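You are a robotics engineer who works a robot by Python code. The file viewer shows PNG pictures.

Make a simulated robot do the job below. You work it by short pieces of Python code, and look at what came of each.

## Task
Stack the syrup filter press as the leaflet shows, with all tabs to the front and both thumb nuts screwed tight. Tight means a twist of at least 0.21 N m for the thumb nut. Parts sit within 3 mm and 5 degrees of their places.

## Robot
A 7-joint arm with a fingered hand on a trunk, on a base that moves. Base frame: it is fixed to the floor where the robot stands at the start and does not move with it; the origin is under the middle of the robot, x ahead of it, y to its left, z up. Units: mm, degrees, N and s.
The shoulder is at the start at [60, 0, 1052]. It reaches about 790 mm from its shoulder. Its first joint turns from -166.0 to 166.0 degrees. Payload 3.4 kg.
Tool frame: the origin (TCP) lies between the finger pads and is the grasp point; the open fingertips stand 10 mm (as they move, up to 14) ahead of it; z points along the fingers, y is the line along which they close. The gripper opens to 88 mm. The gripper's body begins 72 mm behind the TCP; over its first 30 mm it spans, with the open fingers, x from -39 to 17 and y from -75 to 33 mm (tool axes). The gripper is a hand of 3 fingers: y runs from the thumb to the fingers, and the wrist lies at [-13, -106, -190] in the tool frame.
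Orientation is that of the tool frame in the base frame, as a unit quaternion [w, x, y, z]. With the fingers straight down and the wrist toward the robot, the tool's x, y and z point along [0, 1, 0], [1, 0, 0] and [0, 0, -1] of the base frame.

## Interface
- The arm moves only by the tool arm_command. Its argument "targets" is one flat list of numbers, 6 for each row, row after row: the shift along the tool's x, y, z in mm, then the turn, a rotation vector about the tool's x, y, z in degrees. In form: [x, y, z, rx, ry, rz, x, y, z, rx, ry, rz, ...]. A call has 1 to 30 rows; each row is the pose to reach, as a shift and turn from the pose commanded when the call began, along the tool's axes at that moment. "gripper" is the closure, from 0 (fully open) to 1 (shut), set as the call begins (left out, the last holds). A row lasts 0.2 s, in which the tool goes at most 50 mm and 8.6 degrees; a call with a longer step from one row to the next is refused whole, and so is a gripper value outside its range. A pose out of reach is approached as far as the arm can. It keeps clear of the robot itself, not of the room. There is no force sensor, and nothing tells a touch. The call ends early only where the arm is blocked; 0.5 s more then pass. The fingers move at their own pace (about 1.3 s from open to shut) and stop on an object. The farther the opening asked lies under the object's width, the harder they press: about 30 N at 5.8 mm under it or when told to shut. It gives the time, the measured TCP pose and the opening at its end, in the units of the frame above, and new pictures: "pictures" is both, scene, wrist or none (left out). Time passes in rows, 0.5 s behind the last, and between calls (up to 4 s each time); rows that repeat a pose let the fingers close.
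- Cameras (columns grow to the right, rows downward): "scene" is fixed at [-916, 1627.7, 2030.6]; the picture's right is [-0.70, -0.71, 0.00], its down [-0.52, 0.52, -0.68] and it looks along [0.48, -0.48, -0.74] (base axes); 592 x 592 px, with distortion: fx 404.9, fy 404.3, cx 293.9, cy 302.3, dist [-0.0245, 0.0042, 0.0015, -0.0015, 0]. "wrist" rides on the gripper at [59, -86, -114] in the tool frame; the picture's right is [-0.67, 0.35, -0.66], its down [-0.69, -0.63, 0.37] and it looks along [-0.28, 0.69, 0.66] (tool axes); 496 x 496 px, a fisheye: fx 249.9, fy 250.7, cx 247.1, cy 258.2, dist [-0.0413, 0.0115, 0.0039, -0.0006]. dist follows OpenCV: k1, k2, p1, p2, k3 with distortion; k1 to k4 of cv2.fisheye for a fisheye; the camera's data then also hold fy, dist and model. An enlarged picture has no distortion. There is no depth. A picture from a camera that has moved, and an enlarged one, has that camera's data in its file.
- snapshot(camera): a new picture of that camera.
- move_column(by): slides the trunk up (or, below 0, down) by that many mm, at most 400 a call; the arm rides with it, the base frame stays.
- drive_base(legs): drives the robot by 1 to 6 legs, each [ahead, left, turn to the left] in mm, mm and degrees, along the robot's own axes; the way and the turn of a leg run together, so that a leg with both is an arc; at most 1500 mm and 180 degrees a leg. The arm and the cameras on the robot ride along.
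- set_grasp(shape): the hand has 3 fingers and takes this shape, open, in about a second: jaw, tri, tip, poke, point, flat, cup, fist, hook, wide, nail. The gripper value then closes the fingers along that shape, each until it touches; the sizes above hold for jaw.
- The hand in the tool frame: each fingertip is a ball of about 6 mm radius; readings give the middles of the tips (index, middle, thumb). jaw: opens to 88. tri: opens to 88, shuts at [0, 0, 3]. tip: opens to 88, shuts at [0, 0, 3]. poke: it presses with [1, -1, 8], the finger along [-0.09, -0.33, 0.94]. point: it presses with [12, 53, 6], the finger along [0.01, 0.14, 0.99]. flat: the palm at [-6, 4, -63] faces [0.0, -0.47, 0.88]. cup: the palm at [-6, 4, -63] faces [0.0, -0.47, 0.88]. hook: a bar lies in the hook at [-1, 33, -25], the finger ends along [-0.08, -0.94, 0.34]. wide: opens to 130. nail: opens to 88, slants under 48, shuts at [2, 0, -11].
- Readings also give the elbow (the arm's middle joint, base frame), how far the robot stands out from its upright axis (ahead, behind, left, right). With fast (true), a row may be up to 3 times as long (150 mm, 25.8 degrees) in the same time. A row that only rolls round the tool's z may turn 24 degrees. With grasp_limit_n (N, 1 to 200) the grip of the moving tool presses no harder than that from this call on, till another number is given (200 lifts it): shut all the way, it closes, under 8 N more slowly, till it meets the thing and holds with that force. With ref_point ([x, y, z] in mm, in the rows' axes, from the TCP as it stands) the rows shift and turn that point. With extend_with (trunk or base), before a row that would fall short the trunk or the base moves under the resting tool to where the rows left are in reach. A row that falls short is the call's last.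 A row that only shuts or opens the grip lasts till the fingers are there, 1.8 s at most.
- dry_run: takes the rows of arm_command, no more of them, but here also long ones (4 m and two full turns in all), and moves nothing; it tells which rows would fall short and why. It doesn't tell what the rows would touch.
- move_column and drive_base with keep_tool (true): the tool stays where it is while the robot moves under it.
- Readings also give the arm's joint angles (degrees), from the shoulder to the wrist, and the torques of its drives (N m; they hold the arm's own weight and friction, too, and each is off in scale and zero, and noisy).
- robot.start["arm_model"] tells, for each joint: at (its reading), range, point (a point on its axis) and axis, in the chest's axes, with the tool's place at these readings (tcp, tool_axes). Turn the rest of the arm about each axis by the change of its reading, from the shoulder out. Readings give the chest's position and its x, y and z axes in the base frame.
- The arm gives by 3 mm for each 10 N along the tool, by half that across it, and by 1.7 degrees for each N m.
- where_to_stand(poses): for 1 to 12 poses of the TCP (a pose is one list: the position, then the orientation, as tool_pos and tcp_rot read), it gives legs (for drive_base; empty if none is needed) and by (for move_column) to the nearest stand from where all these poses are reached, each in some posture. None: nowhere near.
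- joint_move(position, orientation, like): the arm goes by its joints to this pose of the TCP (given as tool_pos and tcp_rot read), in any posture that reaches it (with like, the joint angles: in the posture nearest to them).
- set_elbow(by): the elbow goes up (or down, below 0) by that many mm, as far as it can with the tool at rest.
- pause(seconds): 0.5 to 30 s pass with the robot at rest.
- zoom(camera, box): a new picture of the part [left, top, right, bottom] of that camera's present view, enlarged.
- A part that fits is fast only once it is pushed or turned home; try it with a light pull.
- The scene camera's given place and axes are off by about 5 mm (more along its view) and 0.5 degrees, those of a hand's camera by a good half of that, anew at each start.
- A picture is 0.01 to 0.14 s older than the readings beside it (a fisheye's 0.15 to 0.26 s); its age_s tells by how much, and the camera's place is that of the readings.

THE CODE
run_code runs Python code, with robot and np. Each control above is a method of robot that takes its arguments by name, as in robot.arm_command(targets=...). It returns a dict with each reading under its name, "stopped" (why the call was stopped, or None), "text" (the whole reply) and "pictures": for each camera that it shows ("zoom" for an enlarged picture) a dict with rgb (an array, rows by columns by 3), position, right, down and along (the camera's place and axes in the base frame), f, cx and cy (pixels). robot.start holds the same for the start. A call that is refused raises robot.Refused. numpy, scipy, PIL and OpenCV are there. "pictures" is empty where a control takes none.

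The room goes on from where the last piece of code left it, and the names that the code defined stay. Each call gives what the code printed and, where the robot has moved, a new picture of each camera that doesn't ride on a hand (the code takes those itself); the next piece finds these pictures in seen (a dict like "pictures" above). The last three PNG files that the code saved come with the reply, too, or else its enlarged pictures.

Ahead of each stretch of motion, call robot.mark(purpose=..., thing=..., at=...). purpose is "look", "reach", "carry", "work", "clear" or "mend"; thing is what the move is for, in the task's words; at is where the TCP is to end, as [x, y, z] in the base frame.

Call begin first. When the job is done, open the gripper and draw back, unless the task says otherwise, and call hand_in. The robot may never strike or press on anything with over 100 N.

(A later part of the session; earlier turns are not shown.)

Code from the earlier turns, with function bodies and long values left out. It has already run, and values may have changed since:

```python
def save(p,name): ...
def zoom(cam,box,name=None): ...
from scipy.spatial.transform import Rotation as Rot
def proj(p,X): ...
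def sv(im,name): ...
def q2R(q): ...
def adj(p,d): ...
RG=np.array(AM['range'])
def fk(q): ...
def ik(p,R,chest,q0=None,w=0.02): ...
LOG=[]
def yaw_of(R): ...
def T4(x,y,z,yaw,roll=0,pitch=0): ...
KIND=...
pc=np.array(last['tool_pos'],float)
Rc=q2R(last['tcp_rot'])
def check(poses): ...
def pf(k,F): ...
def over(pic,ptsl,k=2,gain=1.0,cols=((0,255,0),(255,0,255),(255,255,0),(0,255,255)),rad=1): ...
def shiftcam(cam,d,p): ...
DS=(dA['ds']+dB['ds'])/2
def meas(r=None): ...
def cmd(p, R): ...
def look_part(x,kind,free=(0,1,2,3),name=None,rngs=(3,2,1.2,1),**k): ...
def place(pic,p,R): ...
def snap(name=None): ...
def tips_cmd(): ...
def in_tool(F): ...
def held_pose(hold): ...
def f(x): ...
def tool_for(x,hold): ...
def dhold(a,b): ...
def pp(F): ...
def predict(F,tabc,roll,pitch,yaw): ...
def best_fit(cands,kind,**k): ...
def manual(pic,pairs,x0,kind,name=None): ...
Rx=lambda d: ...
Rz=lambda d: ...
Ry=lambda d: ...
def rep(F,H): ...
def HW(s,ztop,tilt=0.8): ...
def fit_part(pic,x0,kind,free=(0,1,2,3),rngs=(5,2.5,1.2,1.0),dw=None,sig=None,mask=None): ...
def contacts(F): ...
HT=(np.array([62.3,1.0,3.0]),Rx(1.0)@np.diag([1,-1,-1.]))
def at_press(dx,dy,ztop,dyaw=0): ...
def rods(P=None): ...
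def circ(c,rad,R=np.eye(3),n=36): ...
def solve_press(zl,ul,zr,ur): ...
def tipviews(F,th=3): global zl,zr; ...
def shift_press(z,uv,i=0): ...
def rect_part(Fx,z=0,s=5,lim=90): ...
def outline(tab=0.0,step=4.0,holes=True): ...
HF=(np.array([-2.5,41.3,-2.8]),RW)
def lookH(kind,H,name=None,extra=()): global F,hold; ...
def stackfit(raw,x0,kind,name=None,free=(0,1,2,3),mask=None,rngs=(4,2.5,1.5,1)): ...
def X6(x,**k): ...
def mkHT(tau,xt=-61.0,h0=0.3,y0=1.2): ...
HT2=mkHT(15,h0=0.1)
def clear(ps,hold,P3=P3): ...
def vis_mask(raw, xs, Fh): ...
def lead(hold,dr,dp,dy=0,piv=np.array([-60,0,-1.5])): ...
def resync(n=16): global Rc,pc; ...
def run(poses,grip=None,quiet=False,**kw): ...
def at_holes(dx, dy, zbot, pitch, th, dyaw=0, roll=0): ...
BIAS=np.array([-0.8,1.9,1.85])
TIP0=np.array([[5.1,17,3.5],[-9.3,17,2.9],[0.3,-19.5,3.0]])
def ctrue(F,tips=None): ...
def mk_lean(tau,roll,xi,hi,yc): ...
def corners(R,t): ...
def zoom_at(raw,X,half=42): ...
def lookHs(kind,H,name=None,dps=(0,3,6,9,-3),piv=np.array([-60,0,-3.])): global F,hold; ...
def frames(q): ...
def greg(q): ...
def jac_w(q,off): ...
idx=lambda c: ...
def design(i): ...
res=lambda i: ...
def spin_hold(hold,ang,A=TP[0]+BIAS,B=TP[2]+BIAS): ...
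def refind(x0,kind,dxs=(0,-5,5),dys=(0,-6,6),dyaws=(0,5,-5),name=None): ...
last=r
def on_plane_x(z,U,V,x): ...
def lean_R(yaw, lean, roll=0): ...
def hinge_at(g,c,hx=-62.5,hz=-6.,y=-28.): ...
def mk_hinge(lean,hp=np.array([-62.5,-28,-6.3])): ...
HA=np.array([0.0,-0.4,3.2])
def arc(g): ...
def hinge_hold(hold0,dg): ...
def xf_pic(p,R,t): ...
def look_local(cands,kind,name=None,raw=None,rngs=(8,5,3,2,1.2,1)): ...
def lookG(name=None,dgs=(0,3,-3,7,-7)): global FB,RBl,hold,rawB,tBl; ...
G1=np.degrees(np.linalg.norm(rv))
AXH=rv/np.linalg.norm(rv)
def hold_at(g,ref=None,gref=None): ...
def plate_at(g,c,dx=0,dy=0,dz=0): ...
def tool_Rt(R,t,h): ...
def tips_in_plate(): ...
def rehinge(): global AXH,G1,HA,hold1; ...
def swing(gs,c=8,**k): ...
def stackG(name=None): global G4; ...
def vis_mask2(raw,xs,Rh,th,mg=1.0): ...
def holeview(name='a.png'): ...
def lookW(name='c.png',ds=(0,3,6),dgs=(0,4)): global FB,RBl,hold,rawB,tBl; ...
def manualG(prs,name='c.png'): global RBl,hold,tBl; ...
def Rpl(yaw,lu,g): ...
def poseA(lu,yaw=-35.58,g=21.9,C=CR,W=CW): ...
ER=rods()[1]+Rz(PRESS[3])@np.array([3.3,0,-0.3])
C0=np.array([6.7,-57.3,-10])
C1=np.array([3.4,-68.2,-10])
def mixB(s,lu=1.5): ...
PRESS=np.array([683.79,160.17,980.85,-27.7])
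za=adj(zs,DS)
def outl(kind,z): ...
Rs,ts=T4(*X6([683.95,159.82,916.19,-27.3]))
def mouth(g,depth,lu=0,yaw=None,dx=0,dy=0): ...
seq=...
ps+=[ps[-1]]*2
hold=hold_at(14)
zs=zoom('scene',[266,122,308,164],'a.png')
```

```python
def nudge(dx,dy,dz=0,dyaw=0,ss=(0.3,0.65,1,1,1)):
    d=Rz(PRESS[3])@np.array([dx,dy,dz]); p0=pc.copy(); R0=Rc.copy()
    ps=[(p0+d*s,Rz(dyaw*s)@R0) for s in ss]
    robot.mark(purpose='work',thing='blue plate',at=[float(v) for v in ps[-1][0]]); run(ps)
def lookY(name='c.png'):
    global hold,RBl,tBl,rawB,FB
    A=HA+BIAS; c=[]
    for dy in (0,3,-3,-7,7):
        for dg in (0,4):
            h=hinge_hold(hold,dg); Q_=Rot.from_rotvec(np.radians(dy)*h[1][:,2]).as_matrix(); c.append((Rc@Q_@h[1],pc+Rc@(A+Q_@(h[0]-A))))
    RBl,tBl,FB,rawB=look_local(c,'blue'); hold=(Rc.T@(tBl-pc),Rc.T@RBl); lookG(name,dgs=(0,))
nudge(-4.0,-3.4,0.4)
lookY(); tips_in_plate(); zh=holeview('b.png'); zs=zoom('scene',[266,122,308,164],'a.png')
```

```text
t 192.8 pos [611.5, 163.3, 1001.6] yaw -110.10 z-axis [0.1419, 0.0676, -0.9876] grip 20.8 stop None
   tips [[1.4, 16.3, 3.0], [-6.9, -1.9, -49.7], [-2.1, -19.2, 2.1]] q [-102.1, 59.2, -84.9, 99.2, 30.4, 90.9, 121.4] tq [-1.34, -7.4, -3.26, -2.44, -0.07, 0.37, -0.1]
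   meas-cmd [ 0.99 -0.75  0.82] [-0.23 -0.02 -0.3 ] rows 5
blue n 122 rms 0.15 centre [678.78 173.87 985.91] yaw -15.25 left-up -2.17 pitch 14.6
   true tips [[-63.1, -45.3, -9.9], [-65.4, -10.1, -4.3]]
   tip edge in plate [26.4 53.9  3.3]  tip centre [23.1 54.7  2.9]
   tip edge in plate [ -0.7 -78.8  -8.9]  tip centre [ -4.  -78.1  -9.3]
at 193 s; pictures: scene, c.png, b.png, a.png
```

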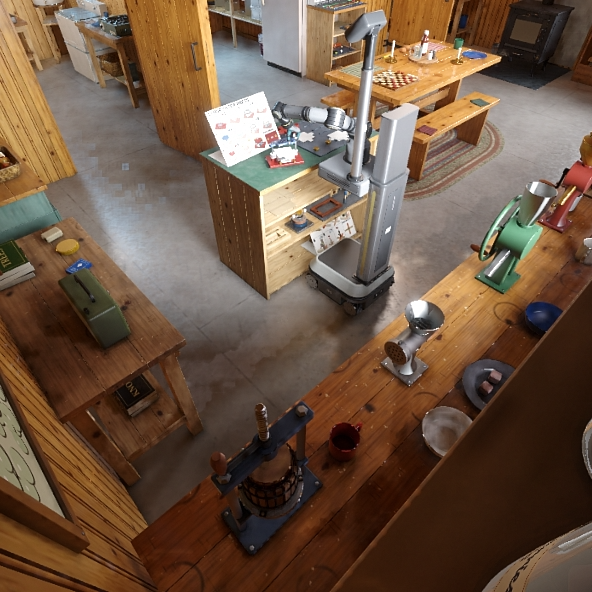

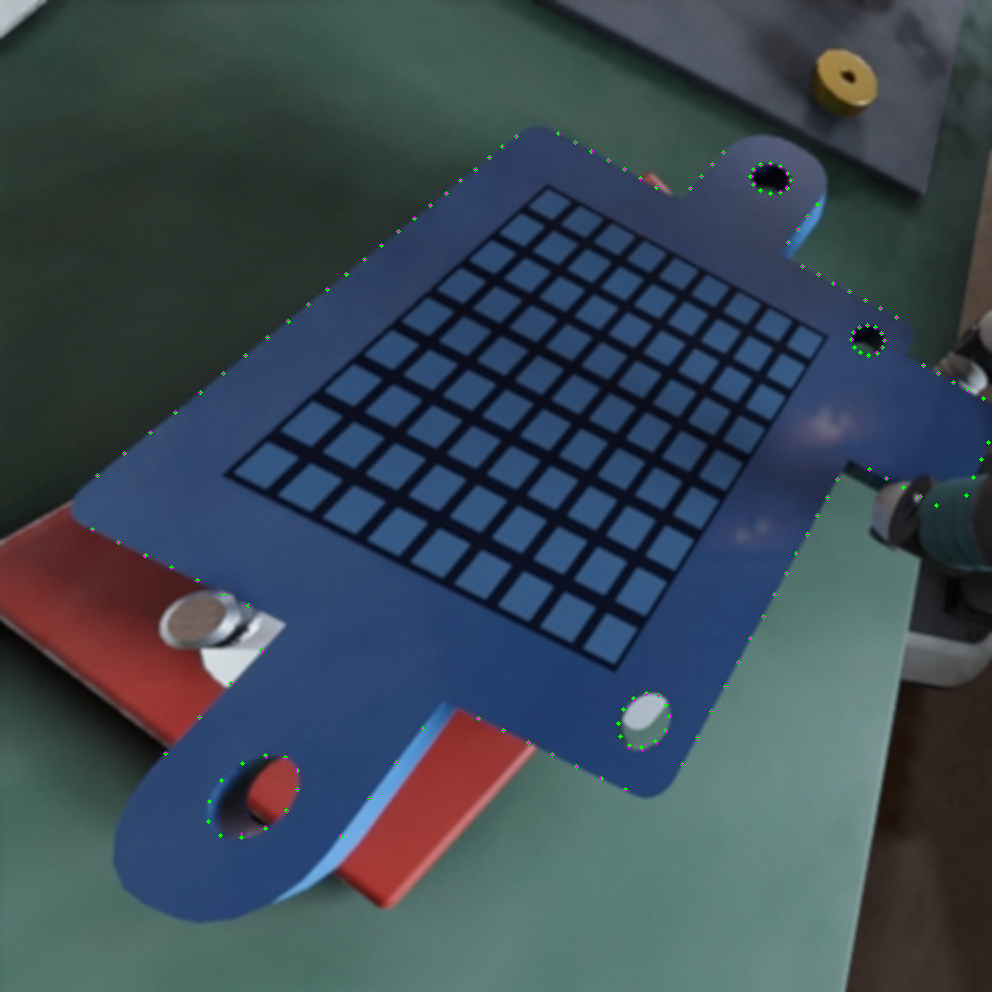

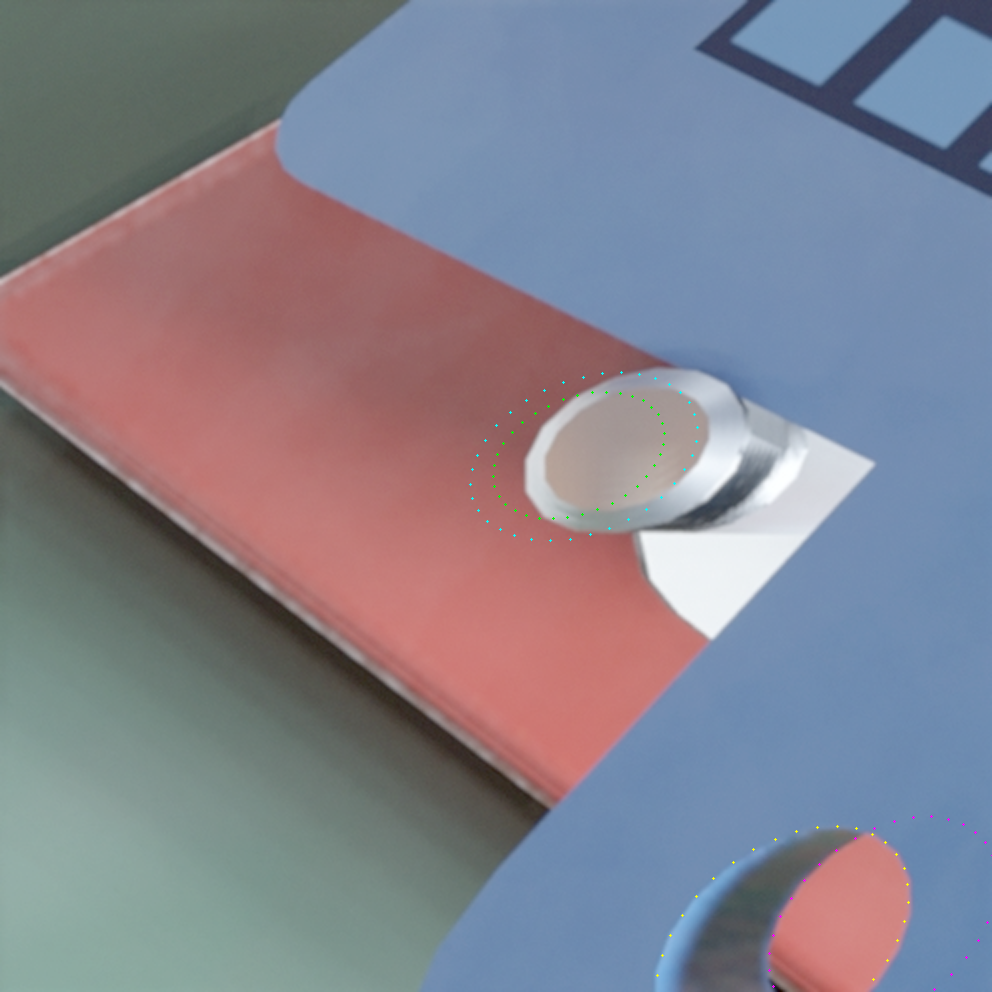

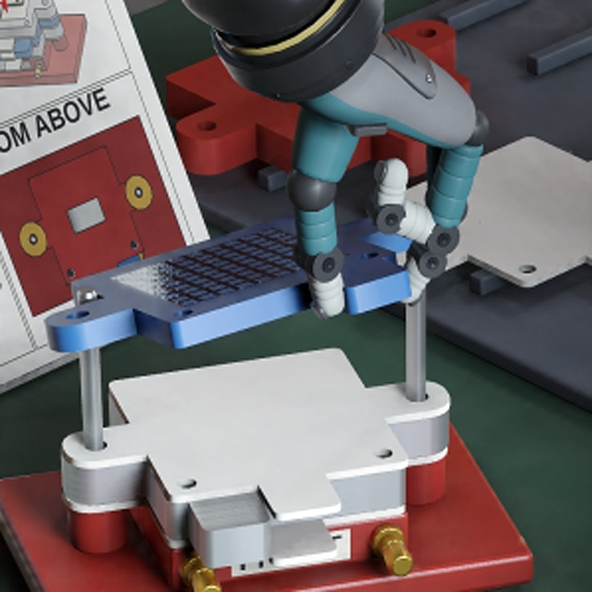

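```python
PRESS[2]=980.0; shift_press(zh,(627,450)); tips_in_plate(); rehinge()
ER=rods()[1]+Rz(PRESS[3])@np.array([3.3,0,-0.3]); C0=(ER-tBl)@RBl; print(C0); C0[2]=-10; ERw=tBl+RBl@C0
y0=-15.25; C1=C0+np.array([2.2,4.0,0])
def pz(lu,yaw,C,g=14.6): R=Rpl(yaw,lu,g); return tool_Rt(R,ERw-R@C,hold)
print(pz(-2.17,y0,C0)[0]-pc)
seq=[(-2.1,y0-0.8,C0+0.35*(C1-C0)),(-1.4,y0-1.8,C0+0.8*(C1-C0)),(0.4,y0-2.2,C1),(2.4,y0-2.3,C1),(4.0,y0-2.4,C1),(4.6,y0-2.4,C1)]
ps=[pz(*a) for a in seq]; ps+=[ps[-1]]*2
for a in seq:
    R=Rpl(a[1],a[0],14.6); print('left tip in plate',((rods()[0]-(ERw-R@a[2]))@R).round(1))
assert check(ps)
robot.mark(purpose='mend',thing='blue plate',at=[float(v) for v in ps[-1][0]])
run(ps); lookY(); tips_in_plate(); zh=holeview('b.png'); zs=zoom('scene',[266,122,308,164],'a.png')
```

```text
press shifted [-1.42 -0.48  0.  ] [682.37 159.69 980.   -27.7 ]
   tip edge in plate [25.4 53.1  2.2]  tip centre [22.1 53.8  1.8]
   tip edge in plate [ -1.7 -79.6 -10.1]  tip centre [ -5.  -78.9 -10.5]
[ -1.79 -79.56 -10.01]
[ 0.01 -0.    0.03]
left tip in plate [21.1 55.6  1.1]
left tip in plate [20.3 57.9 -1. ]
left tip in plate [20.8 58.9 -5.3]
left tip in plate [21.8 58.8 -9.9]
left tip in plate [ 22.5  58.6 -13.6]
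left tip in plate [ 22.9  58.5 -15. ]
t 195.0 pos [608.8, 160.2, 1006.5] yaw -112.11 z-axis [0.1784, 0.1725, -0.9687] grip 0.0 stop None
   tips [[1.1, 3.2, 3.7], [-7.3, -3.3, -42.0], [-1.5, -3.0, 1.7]] q [-105.3, 55.4, -88.3, 104.6, 33.2, 87.3, 121.3] tq [-0.26, -6.03, -3.38, -3.03, -0.32, 0.07, -0.02]
   meas-cmd [-0.41  0.32 -0.57] [-0.28 -0.01  0.18] rows 8
blue n 42 rms 0.19 centre [674.62 157.28 981.65] yaw -26.53 left-up 3.01 pitch 28.2
   true tips [[-61.3, -29.5, -9.7], [-65.4, -23.9, -8.7]]
   tip edge in plate [12.2 73.3 -0.2]  tip centre [ 9.  73.4 -1.4]
   tip edge in plate [  6.3 -62.5   4.8]  tip centre [  3.2 -62.4   3.5]
at 195 s; pictures: scene, c.png, b.png, a.png
```

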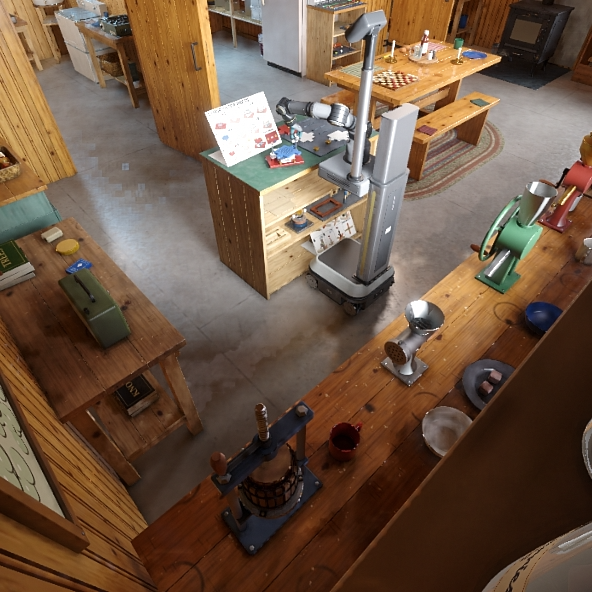

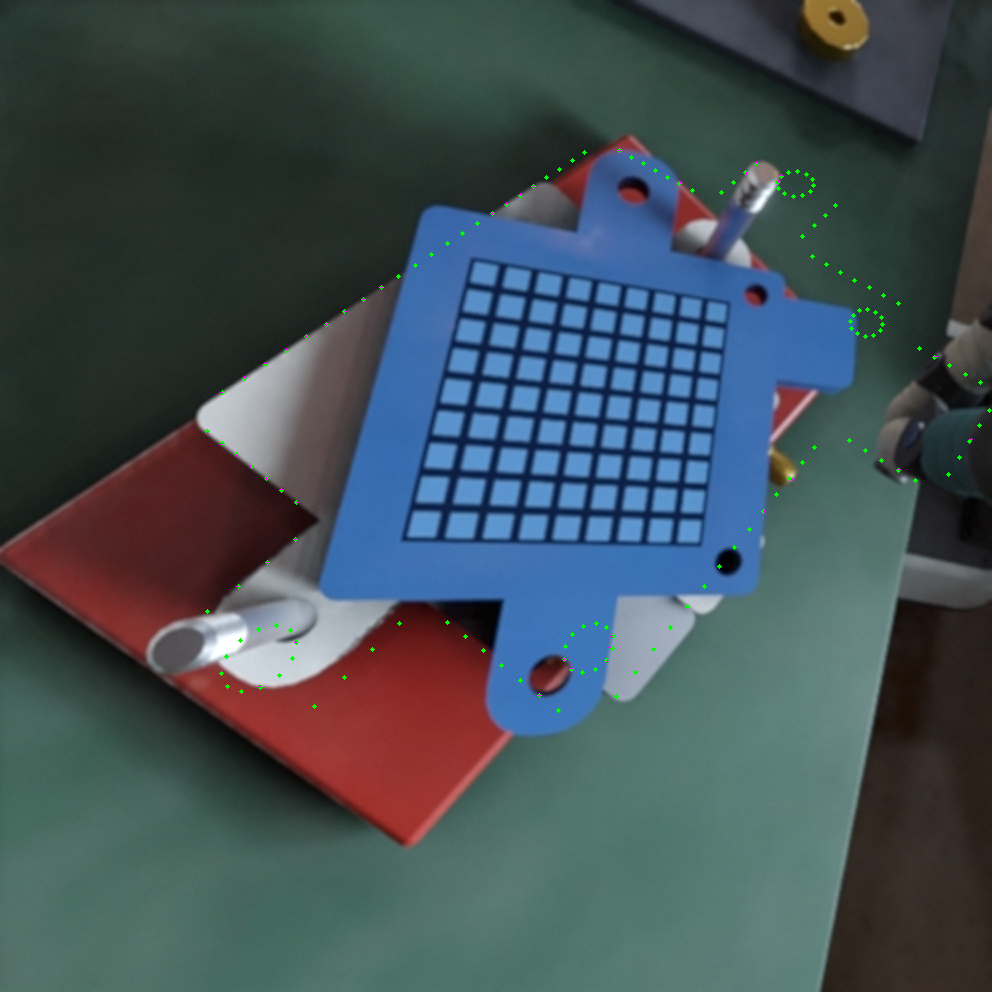

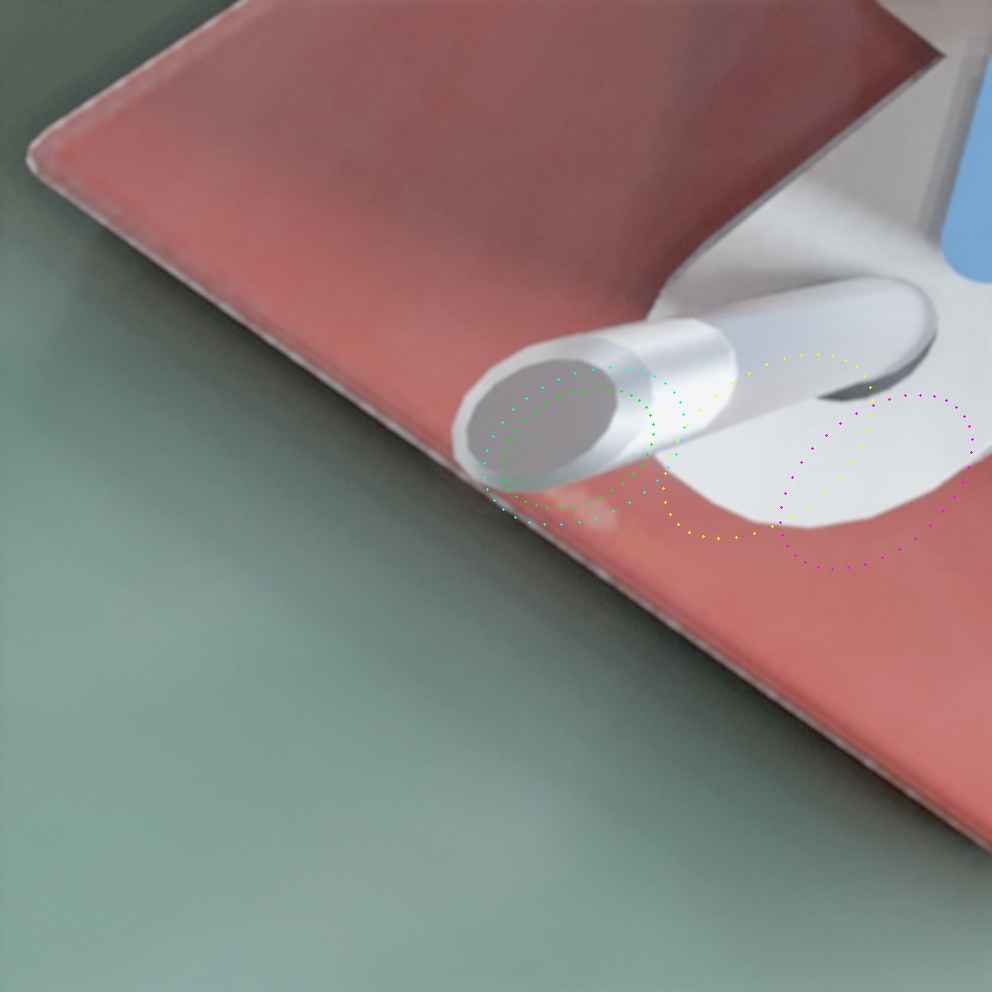

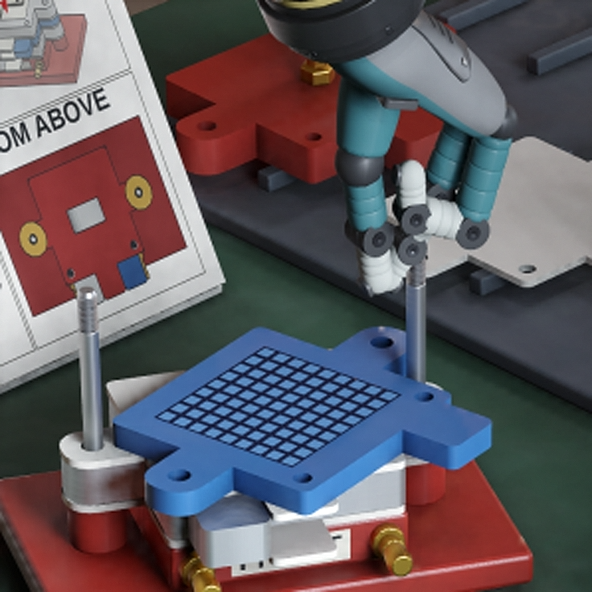

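```python
import inspect
raw=snap('w.png')
zoom('scene',[256,112,318,174],'s.png')
pic=zoom_at(raw,corners(*T4(*X6([670,165,926,10]))))
save(pic,'z.png')
print(pic['rgb'].shape)
print(KIND)
```

```text
(496, 496, 3)
{'paper': {'tab': 0, 'th': 3, 'sil': True, 'sign': -1, 'minG': 6}, 'frame': {'tab': 28, 'th': 16, 'sil': False, 'sign': 0, 'minG': 3}, 'blue': {'tab': -28, 'th': 10, 'sil': False, 'sign': 0, 'minG': 3}, 'top': {'tab': 0, 'th': 16, 'sil': False, 'sign': 0, 'minG': 2}}
at 195 s; pictures: w.png, s.png, z.png
```

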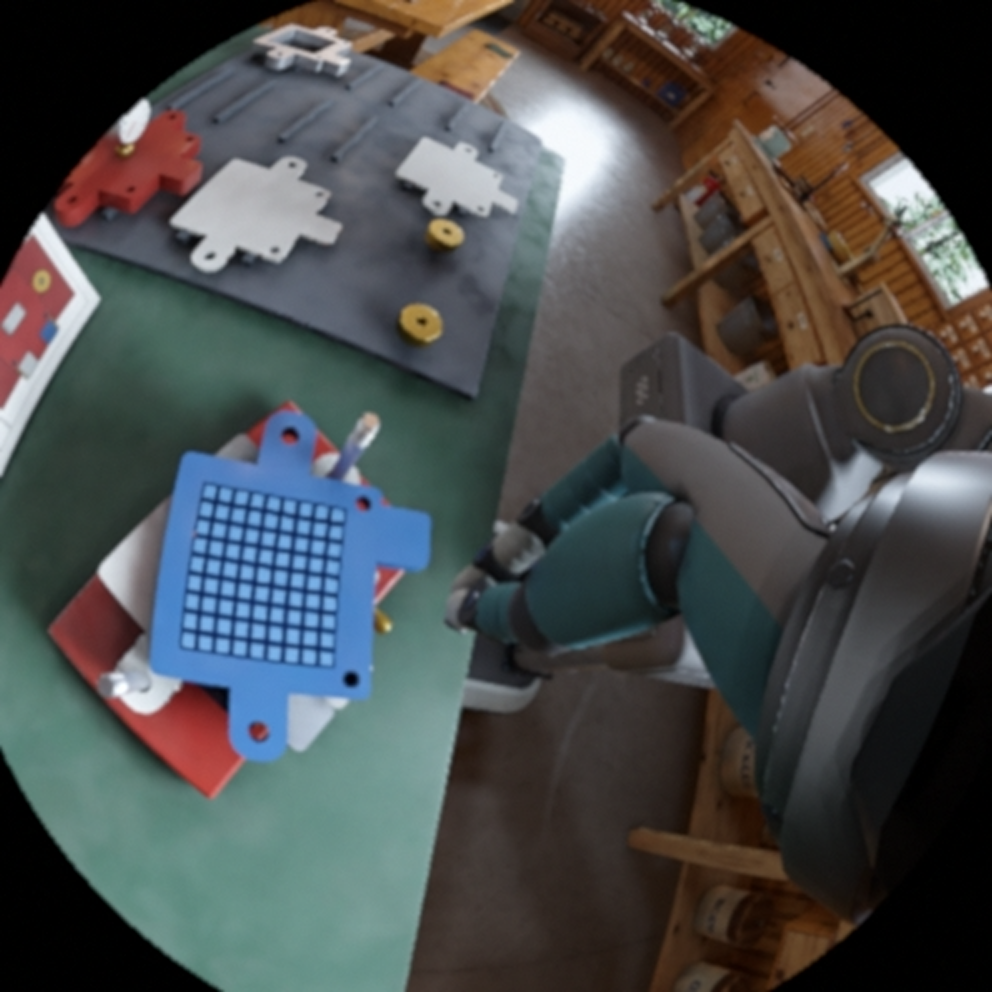

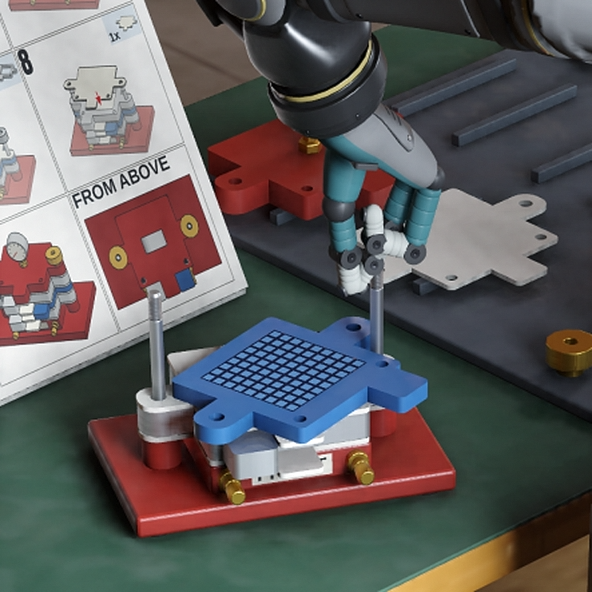

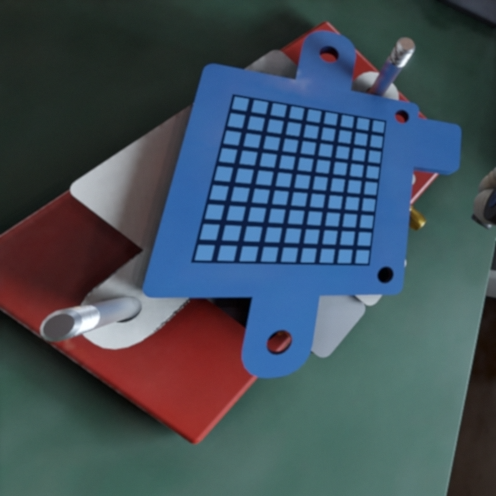

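```python
pairs=[((0,-68,0),(658,110)),((0,68,0),(558,682)),((-41,-41,0),(804,232)),((-41,41,0),(772,548)),((50,50,0),(284,594)),((50,-50,0),(410,124))]
FB=manual(pic,pairs,[670,165,926,10,0,0],'blue','a.png'); pf('blue',FB); FB['raw']=raw
print(PRESS, rods())
R,t=T4(*FB['x'])
for c in rods(): print('rod in plate',((c-t)@R).round(1))
print(last['text'])
print(TIP0, HF, HT, HT2)
```

```text
blue [670.55 156.73 925.68   9.5    0.35   0.16] n 134 rms 0.16 bias 0.12
[682.37 159.69 980.   -27.7 ] [[713.98 219.89 980.  ]
 [650.76  99.48 980.  ]]
rod in plate [53.1 55.5 54.1]
rod in plate [-29.1 -52.9  54.6]
clock: 195.0
tool_pos: [608.8, 160.2, 1006.5]
tcp_rot: [-0.103, 0.973, -0.196, 0.071]
grip_width: 0.0
shape: tip
fingertips: [[1.1, 3.2, 3.7], [-7.3, -3.3, -42.0], [-1.5, -3.0, 1.7]]
joint angles: [-105.3, 55.4, -88.3, 104.6, 33.2, 87.3, 121.3]
joint torques: [-0.26, -6.03, -3.38, -3.03, -0.32, 0.07, -0.02]
elbow: [296.6, 173.6, 1244.0]
joints allow a turn about the tool's z of: [80.0, -10.0]
trunk travel left (down, up): [-576.0, 14.0]
robot x, y, heading: [258.8, -38.7, -0.0]
stands out: [437.0, 267.0, 318.0, 257.0]
chest position: [259.1, -38.7, 1100.8]
chest axes: [[1.0, -0.0014, 0.0006], [0.0014, 1.0, -0.0012], [-0.0006, 0.0012, 1.0]]
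[[  5.1  17.    3.5]
 [ -9.3  17.    2.9]
 [  0.3 -19.5   3. ]] (array([-2.5, 41.3, -2.8]), array([[ 0.,  1.,  0.],
       [ 1.,  0.,  0.],
       [ 0.,  0., -1.]])) (array([62.3,  1. ,  3. ]), array([[ 1.  ,  0.  ,  0.  ],
       [ 0.  , -1.  ,  0.02],
       [ 0.  , -0.02, -1.  ]])) (array([ 59.25,   1.47, -12.59]), array([[ 0.97,  0.  , -0.26],
       [ 0.  , -1.  ,  0.02],
       [-0.26, -0.02, -0.97]]))
at 195 s; pictures: a.png
```

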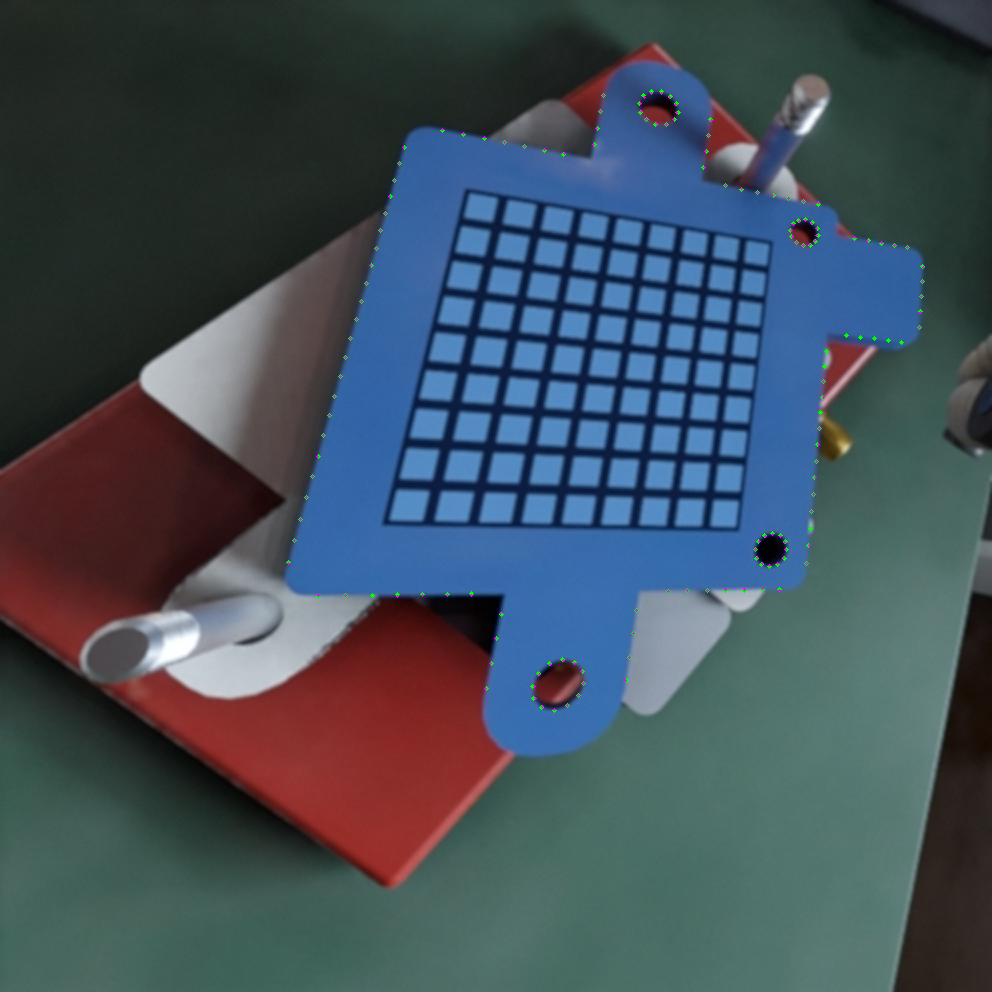

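```python
RFACE=np.array([[0,-1,0],[0,0,-1],[1,0,0.]])
def mk_face(xg=-56,yg=-30,pitch=0,roll=0,dyaw=0):
    R=RFACE@Rot.from_euler('ZYX',[dyaw,pitch,roll],degrees=True).as_matrix()
    return (np.array([0,0,3.])-R@np.array([xg,yg,-5]),R)
xb=FB['x'].copy(); q_now=np.array(last['joint angles'])
H0=mk_face(); H1=mk_face(pitch=12)
pk=tool_for(X6(xb[:4]),H0); 
pre=(pk[0]-pk[1][:,2]*35,pk[1])
hi=tool_for(X6([xb[0]-6,xb[1]+4,995,xb[3]]),H1)
ov=tool_for(X6(at_press(0,0,993)),H1); seat=tool_for(X6(at_press(0,0,938)),H1)
print(pk,ov)
for bx,by,cz in [(259,-39,1101),(159,-39,1101),(109,-39,1101),(59,-39,1101),(259,-139,1101),(200,-139,1101),(159,-39,1000),(259,-139,1000),(259,-39,950)]:
    ch=np.array([bx,by,cz]); print(ch)
    for q0 in [q_now,np.array([-20,-30,0,120,0,40,-40.])]:
        q=q0
        for nm,(p,R) in [('pre',pre),('pick',pk),('hi',hi),('over',ov),('seat',seat)]:
            q,e=ik(p,R,ch,q); 
            if nm in('pre','over','seat'): print('   ',nm,q.round(0),round(e,1),'elbow',(fk(q)[2][3]+ch).round(0))
        print()
```

```text
(array([617.31, 117.4 , 920.68]), array([[ 0.17,  0.  ,  0.99],
       [-0.99,  0.  ,  0.17],
       [ 0.  , -1.  ,  0.  ]])) (array([616.24, 160.52, 987.38]), array([[-0.46,  0.18,  0.87],
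       [-0.89, -0.1 , -0.45],
       [ 0.  , -0.98,  0.21]]))
[ 259  -39 1101]
    pre [  1.  57.  56. 147.  49. -90. 148.] 54.7 elbow [ 549.  -14. 1227.]
    over [-51.  31.  19. 124. 102. -78. 153.] 0.0 elbow [ 412.   93. 1309.]
    seat [-104.   49.  -37.  120.  128.  -49.  148.] 0.0 elbow [ 287.  173. 1253.]

    pre [  -6.   50.   51.  147. -127.   84.  -27.] 54.7 elbow [ 528.    9. 1253.]
    over [-40.  34.  31. 124. -83.  84. -26.] 0.0 elbow [ 438.   82. 1302.]
    seat [-55.  41.  14. 120. -81.  76. -19.] 0.0 elbow [ 425.  127. 1275.]

[ 159  -39 1101]
    pre [-124.   93.  -71.  147.  149.   43.  125.] 2.0 elbow [ 103.  194. 1076.]
    over [-95.  48. -47. 111. 128. -42. 131.] 0.0 elbow [ 225.  171. 1258.]
    seat [-91.  57. -42. 108. 126. -40. 139.] 0.0 elbow [ 237.  193. 1223.]

    pre [  -3.   28.   32.  147. -145.   52.  -22.] 2.0 elbow [ 366.  -14. 1318.]
    over [-29.  40.  29. 111. -94.  79. -36.] 0.0 elbow [ 377.   67. 1283.]
    seat [-41.  47.  15. 108. -93.  73. -29.] 0.0 elbow [ 374.  106. 1256.]

[ 109  -39 1101]
    pre [-110.   92.  -74.  139.  149.   45.  118.] 0.0 elbow [ 112.  216. 1083.]
    over [-85.  51. -44. 103. 126. -40. 128.] 0.0 elbow [ 212.  176. 1246.]
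    seat [-81.  59. -39. 100. 123. -39. 136.] 0.0 elbow [ 228.  191. 1214.]

    pre [  13.   36.   42.  139. -147.   50.  -34.] 0.0 elbow [ 344.  -55. 1297.]
    over [ -22.   45.   32.  103. -100.   78.  -42.] 0.0 elbow [ 353.   55. 1264.]
    seat [-34.  51.  18. 100. -98.  72. -35.] 0.0 elbow [ 350.   93. 1239.]

[  59  -39 1101]
    pre [-98.  89. -75. 128. 147.  45. 113.] 0.0 elbow [ 118.  223. 1096.]
    over [-74.  54. -40.  93. 124. -40. 124.] 0.0 elbow [ 203.  172. 1233.]
    seat [-69.  61. -33.  90. 118. -41. 133.] 0.0 elbow [ 222.  179. 1204.]

    pre [  19.   43.   45.  129. -147.   46.  -44.] 0.0 elbow [ 313.  -79. 1275.]
    over [ -18.   52.   34.   93. -105.   77.  -49.] 0.0 elbow [ 325.   47. 1241.]
    seat [ -28.   56.   20.   90. -101.   70.  -42.] 0.0 elbow [ 320.   83. 1219.]

[ 259 -139 1101]
    pre [-144.   64.  -66.  142.  131.    3.  139.] 0.1 elbow [ 145.   27. 1204.]
    over [-94.  46. -25.  98. 130. -67. 134.] 0.0 elbow [ 319.   69. 1261.]
    seat [-89.  53. -18.  95. 126. -66. 141.] 0.0 elbow [ 336.   89. 1231.]

    pre [ -59.   26.   13.  142. -109.   53.  -17.] 0.0 elbow [ 387.  -12. 1321.]
    over [-74.  43.  -1.  98. -65.  78. -40.] 0.0 elbow [ 375.   54. 1270.]
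    seat [-79.  52.  -7.  95. -62.  72. -36.] 0.0 elbow [ 365.   81. 1236.]

[ 200 -139 1101]
    pre [ -7.  44.  52. 137.  54. -69. 144.] 0.0 elbow [ 451.  -88. 1275.]
    over [-50.  48.  22.  92.  97. -85. 138.] 0.0 elbow [ 391.   33. 1251.]
    seat [-70.  54.  -4.  89. 112. -70. 141.] 0.0 elbow [ 343.   77. 1225.]

    pre [ -50.   28.   10.  137. -118.   48.  -20.] 0.0 elbow [ 354.  -19. 1316.]
    over [-65.  46.   2.  92. -71.  75. -44.] 0.0 elbow [ 349.   52. 1258.]
    seat [-70.  54.  -4.  89. -69.  71. -39.] 0.0 elbow [ 344.   77. 1225.]

[ 159  -39 1000]
    pre [-127.   60.  -96.  147.  117.   27.  117.] 11.3 elbow [ 113.  160. 1135.]
    over [-100.   30.  -53.  111.  125.  -52.  118.] 0.0 elbow [ 221.  113. 1214.]
    seat [-90.  35. -41. 112. 119. -51. 130.] 0.0 elbow [ 243.  132. 1198.]

    pre [  29.   -7.   66.  147. -121.   21.  -34.] 11.4 elbow [ 218.   -2. 1260.]
    over [-26.  24.  33. 111. -84.  78. -51.] 0.0 elbow [ 329.   34. 1227.]
    seat [-36.  30.  21. 112. -86.  74. -43.] 0.0 elbow [ 340.   63. 1210.]

[ 259 -139 1000]
    pre [-154.   87.  -96.  147.   90.   39.  172.] 17.7 elbow [ 101.    4. 1017.]
    over [-99.  33. -31.  98. 130. -74. 122.] 0.0 elbow [ 312.   26. 1204.]
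    seat [-87.  37. -17.  99. 124. -74. 132.] 0.0 elbow [ 338.   43. 1188.]

    pre [-46.   1.  26. 144. -86.  46. -46.] 0.1 elbow [ 332. -105. 1260.]
    over [-74.  29.  -0.  98. -63.  84. -52.] 0.0 elbow [ 363.   11. 1211.]
    seat [-83.  36. -11.  99. -59.  76. -47.] 0.0 elbow [ 350.   40. 1190.]

[259 -39 950]
    pre [-140.  102. -119.  147.   81.   68.  166.] 50.8 elbow [141. 149. 912.]
    over [-106.  118. -142.  132.   78.   88.  172.] 105.8 elbow [275. 200. 852.]
    seat [-120.  118. -124.  141.   84.   74.  172.] 124.5 elbow [225. 182. 845.]

    pre [  10.  -51.   58.  147.   18.   27. -150.] 50.8 elbow [ 137.   24. 1128.]
    over [ 36. -52.  85. 121. -15.  51. -91.] 0.0 elbow [ 176.  109. 1112.]
    seat [ 41. -49.  98. 124. -23.  48. -76.] 0.0 elbow [ 193.  118. 1118.]
at 195 s; pictures: none, as the robot has not moved
```

```python
for r in LOG[::4]:
    R=q2R(r['tcp_rot']); print(r['clock'],np.round(r['tool_pos']),'yaw',round(np.degrees(np.arctan2(R[1,1],R[0,1]))),'z',R[:,2].round(2),np.round(r['joint angles']),round(r['chest position'][2]))
for bx in (90,50):
    ch=np.array([bx,-39,1101.])
    tgt=(pk[0]-pk[1][:,2]*70+[0,0,25],pk[1])
    qt,e=ik(*tgt,ch,np.array([13,36,42,139,-147,50,-34.]),w=0.005); print(bx,qt.round(0),e)
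    for s in np.linspace(0,1,11):
        P,Rq,pts=fk(q_now+(qt-q_now)*s); print('  ',(P+ch).round(0),Rq[:,2].round(2))
```

```text
6.8 [ 869. -283.  915.] yaw -90 z [-0. -0. -1.] [ 13.  66.  -2.  44. -38.  66.  91.] 1102
12.6 [ 868. -271.  924.] yaw -93 z [-0.01  0.21 -0.98] [ 18.  70.   3.  31. -29.  75.  82.] 1102
17.0 [ 864. -293.  881.] yaw -92 z [-0.  0. -1.] [ 14.  70.  -4.  43. -36.  63.  93.] 1102
22.0 [ 869. -297.  894.] yaw -100 z [-0.03 -0.17 -0.99] [ 10.  84.  -9.  19. -38.  79.  96.] 1102
32.6 [ 930. -261.  892.] yaw 0 z [ 0. -0. -1.] [ 41.  75.  44.  42. -34.  38. -19.] 1102
39.2 [ 930. -259.  890.] yaw 0 z [ 0.02 -0.   -1.  ] [ 41.  74.  44.  45. -33.  36. -17.] 1102
45.8 [ 929. -259.  878.] yaw 2 z [ 0.03  0.   -1.  ] [ 43.  78.  49.  45. -38.  35. -20.] 1105
58.7 [ 875. -284.  894.] yaw -90 z [-0.   -0.02 -1.  ] [ 12.  70.  -5.  40. -36.  65.  91.] 1101
63.9 [ 877. -284.  882.] yaw -90 z [-0.   -0.02 -1.  ] [ 12.  73.  -5.  38. -36.  65.  91.] 1101
68.1 [ 877. -285.  896.] yaw -90 z [-0.   -0.02 -1.  ] [ 12.  71.  -5.  38. -36.  65.  90.] 1101
79.0 [627. 190. 903.] yaw -116 z [ 0.08 -0.07 -0.99] [-45.  46.   1.  84. -16.  87. 171.] 1102
88.4 [ 753. -276.  888.] yaw -1 z [-0.  0. -1.] [ 49.  38.  14. 103.  52.  18. -86.] 1103
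98.0 [ 648.  180. 1013.] yaw -29 z [ 0.1  -0.03 -0.99] [ 13.  21.  71. 120. -70.  70. 122.] 1102
103.6 [652. 179. 913.] yaw -28 z [ 0.15 -0.05 -0.99] [ -3.  38.  54. 123. -90.  72. 141.] 1102
112.4 [ 728. -450.  882.] yaw -90 z [-0.   -0.02 -1.  ] [ 58.  58.  33.  74. -80.  54.  98.] 1102
121.6 [ 606.  200. 1000.] yaw -116 z [ 0.11 -0.08 -0.99] [-46.  34.   4.  84. -17.  99. 172.] 1103
127.7 [554.  91. 882.] yaw -126 z [ 0.21  0.28 -0.94] [-37.  16.  -3. 133.  -6.  47. 165.] 1103
134.5 [628. 186. 986.] yaw -119 z [-0.28  0.05 -0.96] [-43.  47.  -8.  67.  -0. 111. 150.] 1103
145.4 [ 654. -450.  907.] yaw -1 z [ 0.03 -0.   -1.  ] [ 62.  46.   0.  82.  51.  44. -97.] 1102
150.4 [ 655. -448.  898.] yaw 0 z [ 0.03 -0.   -1.  ] [ 63.  47.   1.  82.  52.  43. -98.] 1103
157.8 [ 592. -471.  887.] yaw -93 z [-0.39 -0.03 -0.92] [ -2.  81. -74.  85.  40.  44.  26.] 1102
163.0 [ 594. -471.  892.] yaw -91 z [-0.63 -0.07 -0.77] [ -1.  92. -80.  73.  32.  56.  31.] 1104
169.9 [ 588. -472.  886.] yaw -89 z [ 0.09  0.   -1.  ] [ 14.  49. -50. 105.  63.  14. -10.] 1102
176.1 [ 676. -471. 1013.] yaw -89 z [ 0.09  0.   -1.  ] [  0.  55. -72.  84.  46.  42.  19.] 1102
187.2 [ 619.  162. 1011.] yaw -117 z [ 0.09 -0.02 -1.  ] [-95.  62. -83.  91.  30. 100. 125.] 1101
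192.8 [ 612.  163. 1002.] yaw -110 z [ 0.14  0.07 -0.99] [-102.   59.  -85.   99.   30.   91.  121.] 1101
90 [  32.   40.   62.  143. -142.   54.  -46.] 0.053765275377880936
   [ 440.  161. 1008.] [ 0.18  0.18 -0.97]
   [428.  64. 961.] [-0.19 -0.08 -0.98]
   [401. -15. 938.] [-0.56 -0.28 -0.78]
   [379. -73. 929.] [-0.77 -0.46 -0.43]
   [ 373. -112.  921.] [-0.76 -0.65 -0.07]
   [ 384. -131.  905.] [-0.51 -0.85  0.14]
   [ 410. -127.  879.] [-0.12 -0.98  0.14]
   [447. -95. 855.] [ 0.31 -0.95 -0.01]
   [489. -38. 852.] [ 0.69 -0.71 -0.16]
   [527.  34. 882.] [ 0.94 -0.3  -0.17]
   [548. 106. 946.] [ 0.99  0.17 -0.  ]
50 [  34.   46.   62.  136. -143.   52.  -55.] 0.02340057025231173
   [ 400.  161. 1008.] [ 0.18  0.18 -0.97]
   [392.  65. 961.] [-0.18 -0.08 -0.98]
   [370. -13. 937.] [-0.55 -0.3  -0.78]
   [352. -72. 925.] [-0.77 -0.48 -0.42]
   [ 347. -111.  913.] [-0.74 -0.67 -0.06]
   [ 359. -130.  892.] [-0.48 -0.86  0.15]
   [ 385. -124.  861.] [-0.09 -0.99  0.13]
   [423. -90. 834.] [ 0.33 -0.94 -0.05]
   [469. -31. 831.] [ 0.69 -0.69 -0.21]
   [516.  40. 868.] [ 0.94 -0.28 -0.2 ]
   [548. 106. 946.] [ 0.99  0.17 -0.  ]
at 195 s; pictures: none, as the robot has not moved
```

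```python
def jac(q):
    P0,R0,_=fk(q); J=np.zeros((6,7))
    for i in range(7):
        d=q.copy(); d[i]+=0.01; P,R,_=fk(d); J[:3,i]=(P-P0)/0.01; J[3:,i]=np.degrees(Rot.from_matrix(R@R0.T).as_rotvec())/0.01
    return J
def track(q,poses,ch):
    out=[]; q=np.array(q,float)
    for p,R in poses:
        for it in range(6):
            P,Rq,_=fk(q); e=np.r_[p-ch-P,np.degrees(Rot.from_matrix(R@Rq.T).as_rotvec())]
            J=jac(q); W=np.ones(7); m=np.minimum(q-RG[:,0],RG[:,1]-q); W=np.clip(m/8,0.01,1)
            Jw=J*W; q=np.clip(q+W*(Jw.T@np.linalg.solve(Jw@Jw.T+1e-4*np.eye(6),e)),RG[:,0],RG[:,1])
        P,Rq,_=fk(q); out.append((q.copy(),np.linalg.norm(p-ch-P)))
    return out
def interp(a,b,n):
    rv=Rot.from_matrix(b[1]@a[1].T).as_rotvec()
    return [(a[0]+(b[0]-a[0])*s,Rot.from_rotvec(rv*s).as_matrix()@a[1]) for s in np.arange(1,n+1)/n]
def nullmove(q,ch,steps,sgn):
    P0,R0,_=fk(q); res=[]; prev=None
    for k in range(steps):
        n=np.linalg.svd(jac(q))[2][-1]
        if prev is None: n=n*np.sign(n[2])*sgn
        elif n@prev<0: n=-n
        prev=n; q=track(q+n*5,[(P0+ch,R0)],ch)[0][0]; res.append(q)
    return res
ch0=np.array([259,-39,1101.])
nm=nullmove(q_now,ch0,36,1)
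for q in nm[::4]: print(q.round(0),(fk(q)[2][3]+ch0).round(0))
bx=70; ch=np.array([bx,-39,1101.])
st=(pc-[259-bx,0,0],Rc)
path=interp(st,(pk[0]-pk[1][:,2]*45,pk[1]),20)+interp((pk[0]-pk[1][:,2]*45,pk[1]),pk,4)+interp(pk,hi,8)+interp(hi,ov,8)+interp(ov,seat,4)
for q0 in [q_now,nm[15],nm[25]]:
    o=track(q0,path,ch); print('start',q0.round(0))
    for q,e in o[3::4]: print('   ',q.round(0),round(e,1),(fk(q)[2][3]+ch).round(0))
```

```text
[-105.   52.  -86.  105.   31.   86.  123.] [ 299.  170. 1258.]
[-103.   41.  -78.  105.   21.   82.  132.] [ 313.  141. 1292.]
[-98.  32. -67. 105.  11.  79. 141.] [ 331.  111. 1316.]
[-90.  24. -55. 105.   3.  79. 148.] [ 349.   86. 1330.]
[-79.  20. -41. 105.  -3.  79. 153.] [ 364.   67. 1337.]
[-66.  17. -26. 105.  -8.  79. 157.] [ 376.   52. 1341.]
[-54.  16. -12. 105. -11.  79. 160.] [ 387.   41. 1342.]
[-41.  16.   3. 105. -15.  80. 163.] [ 397.   30. 1343.]
[-28.  16.  17. 105. -18.  81. 166.] [ 408.   19. 1342.]
start [-105.   55.  -88.  105.   33.   87.  121.]
    [-107.   55.  -91.  115.   44.   73.  125.] 0.0 [ 100.  174. 1252.]
    [-108.   54.  -91.  124.   57.   57.  126.] 0.0 [  98.  171. 1255.]
    [-106.   50.  -85.  131.   76.   38.  121.] 0.0 [ 110.  164. 1266.]
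    [-98.  49. -73. 135. 118.  27.  94.] 0.0 [ 137.  167. 1264.]
    [-95.  69. -68. 133. 156.  36.  88.] 0.0 [ 140.  210. 1182.]
    [-86.  69. -67. 123. 151.  34.  90.] 0.0 [ 178.  207. 1180.]
    [-91.  71. -71. 126. 158.  35.  87.] 0.0 [ 157.  211. 1175.]
    [-97.  75. -76. 129. 162.  37.  89.] 0.0 [ 135.  216. 1160.]
    [-99.  71. -71. 116. 162.   3.  96.] 0.0 [ 125.  212. 1177.]
    [-90.  69. -63.  95. 163. -30. 101.] 0.0 [ 160.  209. 1181.]
    [-88.  76. -59.  92. 163. -28. 108.] 0.0 [ 168.  217. 1145.]
start [-82.  21. -44. 105.  -2.  78. 152.]
    [-83.  15. -48. 115.  -2.  60. 162.] 0.0 [ 168.   46. 1347.]
    [-85.  13. -53. 124.  -2.  39. 170.] 0.0 [ 165.   35. 1351.]
    [-85.  17. -56. 131.   9.  16. 171.] 0.0 [ 168.   50. 1346.]
    [-62.  20. -34. 135.  19.  -9. 171.] 0.0 [ 203.   53. 1336.]
    [-28.  29.  -1. 133.  24. -36. 172.] 0.0 [ 269.   35. 1312.]
    [-29.  34.  -4. 123.  23. -30. 172.] 0.0 [ 284.   42. 1298.]
    [-30.  30.  -4. 126.  23. -36. 172.] 0.0 [ 270.   38. 1310.]
    [-32.  26.  -5. 129.  23. -41. 172.] 0.0 [ 255.   35. 1320.]
    [-88.  52. -56. 116.  75. -17. 169.] 0.0 [ 166.  177. 1246.]
    [-75.  52. -38.  95. 122. -41. 126.] 0.0 [ 210.  169. 1240.]
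    [-74.  61. -37.  92. 122. -39. 133.] 0.0 [ 218.  186. 1203.]
start [-51.  16.  -8. 105. -12.  80. 161.]
    [-49.  11. -12. 115. -12.  61. 170.] 0.0 [ 189.   18. 1351.]
    [-81.  12. -50. 124.  -4.  39. 172.] 0.0 [ 168.   31. 1352.]
    [-84.  16. -56. 131.   8.  16. 172.] 0.0 [ 168.   49. 1346.]
    [-62.  20. -34. 135.  18.  -9. 172.] 0.0 [ 203.   54. 1336.]
    [-29.  29.  -2. 133.  24. -36. 172.] 0.0 [ 269.   36. 1312.]
    [-29.  34.  -4. 123.  23. -30. 172.] 0.0 [ 284.   43. 1298.]
    [-31.  30.  -5. 126.  23. -36. 172.] 0.0 [ 269.   39. 1310.]
    [-33.  26.  -6. 129.  23. -41. 172.] 0.0 [ 255.   36. 1320.]
    [-91.  55. -59. 116.  74. -14. 172.] 0.0 [ 158.  184. 1236.]
    [-164.  -84. -102.  108.  164.  115.  -79.] 175.3 [ 390.  -79. 1122.]
    [-164.  -84. -110.  108.  164.  110.  -71.] 181.0 [ 390.  -80. 1117.]
at 195 s; pictures: none, as the robot has not moved
```

```python
def trial(bx,by,q0,verbose=False,keep=False):
    ch=np.array([bx,by,1101.]); st=(pc-[259-bx,-39-by,0],Rc); pre=(pk[0]-pk[1][:,2]*45,pk[1])
    path=interp(st,pre,20)+interp(pre,pk,4)+interp(pk,hi,8)+interp(hi,ov,8)+interp(ov,seat,4)
    o=track(q0,path,ch); Q=np.array([a[0] for a in o]); m=np.minimum(Q-RG[:,0],RG[:,1]-Q)
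    print((bx,by),'err',round(max(a[1] for a in o),1),'margins',m[19:].min(0).round(0),'maxstep',np.abs(np.diff(Q,axis=0)).max().round(0),np.abs(np.diff(Q[23:],axis=0)).max().round(0),'pick',Q[23].round(0),'seat',Q[-1].round(0))
    if verbose:
        for q,e in o[1::2]: print('   ',q.round(0),round(e,1),(fk(q)[2][3]+ch).round(0))
for bx,by in [(200,-139),(150,-139),(259,-189),(200,-189),(259,-229),(150,-189)]:
    for q0 in [q_now,nm[12]]: trial(bx,by,q0)
```

```text
(200, -139) err 0.0 margins [28. 35. 69.  9. 19. 59. 28.] maxstep 15.0 15.0 pick [-126.   81.  -72.  132.  127.   21.  141.] seat [-97.  64. -41.  89. 145. -53. 125.]
(200, -139) err 173.9 margins [ 0.  0. 17.  0. 55.  0.  0.] maxstep 169.0 169.0 pick [-83.  34. -29. 132.  58. -30. 172.] seat [-164.  -84. -104.  114.   41. -115.  132.]
(150, -139) err 0.0 margins [41. 34. 68. 15. 16. 62. 41.] maxstep 12.0 12.0 pick [-113.   78.  -71.  124.  133.   22.  128.] seat [-91.  69. -44.  81. 148. -51. 120.]
(150, -139) err 321.6 margins [ 0.  0. 39. 15. 84.  2.  0.] maxstep 104.0 104.0 pick [-73.  37. -27. 124.  51. -27. 172.] seat [-164.  -84. -104.  107.   37. -109.  126.]
(259, -189) err 809.3 margins [ 0.  0. 55.  0. 22. 63.  0.] maxstep 313.0 7.0 pick [164. 118. -56. 147. 142.  40. 172.] seat [164. 111. -62. 140. 132.  17. 172.]
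(259, -189) err 147.9 margins [108.  55. 113.  15.  67.  19.  19.] maxstep 121.0 7.0 pick [-39.  36.  31. 128.  70. -60. 149.] seat [-56.  63.  28.  79.  95. -94. 143.]
(200, -189) err 1.0 margins [32. 24. 69. 19. 30. 46.  0.] maxstep 47.0 47.0 pick [-128.   94.  -78.  122.  106.   29.  172.] seat [-84.  66. -24.  72. 134. -67. 127.]
(200, -189) err 617.6 margins [ 8.  0.  0. 19.  0.  1.  0.] maxstep 238.0 238.0 pick [-107.   50.  -50.  122.   74.  -12.  172.] seat [ 90. -68. 147.  72. 142. -64. 123.]
(259, -229) err 456.9 margins [25. 12.  0. 24. 71. 15. 24.] maxstep 201.0 9.0 pick [ 139.  -42. -147.  119.   73.  -62.  143.] seat [ 122.  -72. -147.   64.   90.  -99.  136.]
(259, -229) err 265.5 margins [  0.   0.  44.  11. 114.   0.  30.] maxstep 127.0 5.0 pick [-164.  -84. -103.  129.   36.  -91.  114.] seat [-164.  -84. -100.  115.   48. -115.  142.]
(150, -189) err 0.0 margins [42. 36. 69. 25. 23. 51. 19.] maxstep 23.0 23.0 pick [-113.   79.  -71.  115.  112.   17.  151.] seat [-82.  72. -33.  64. 141. -63. 119.]
(150, -189) err 414.1 margins [15. 12.  0.  0. 22. 51.  0.] maxstep 256.0 256.0 pick [-93.  49. -44. 115.  66. -13. 172.] seat [ 98. -72. 146.  64. 142. -62. 118.]
at 195 s; pictures: none, as the robot has not moved
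```

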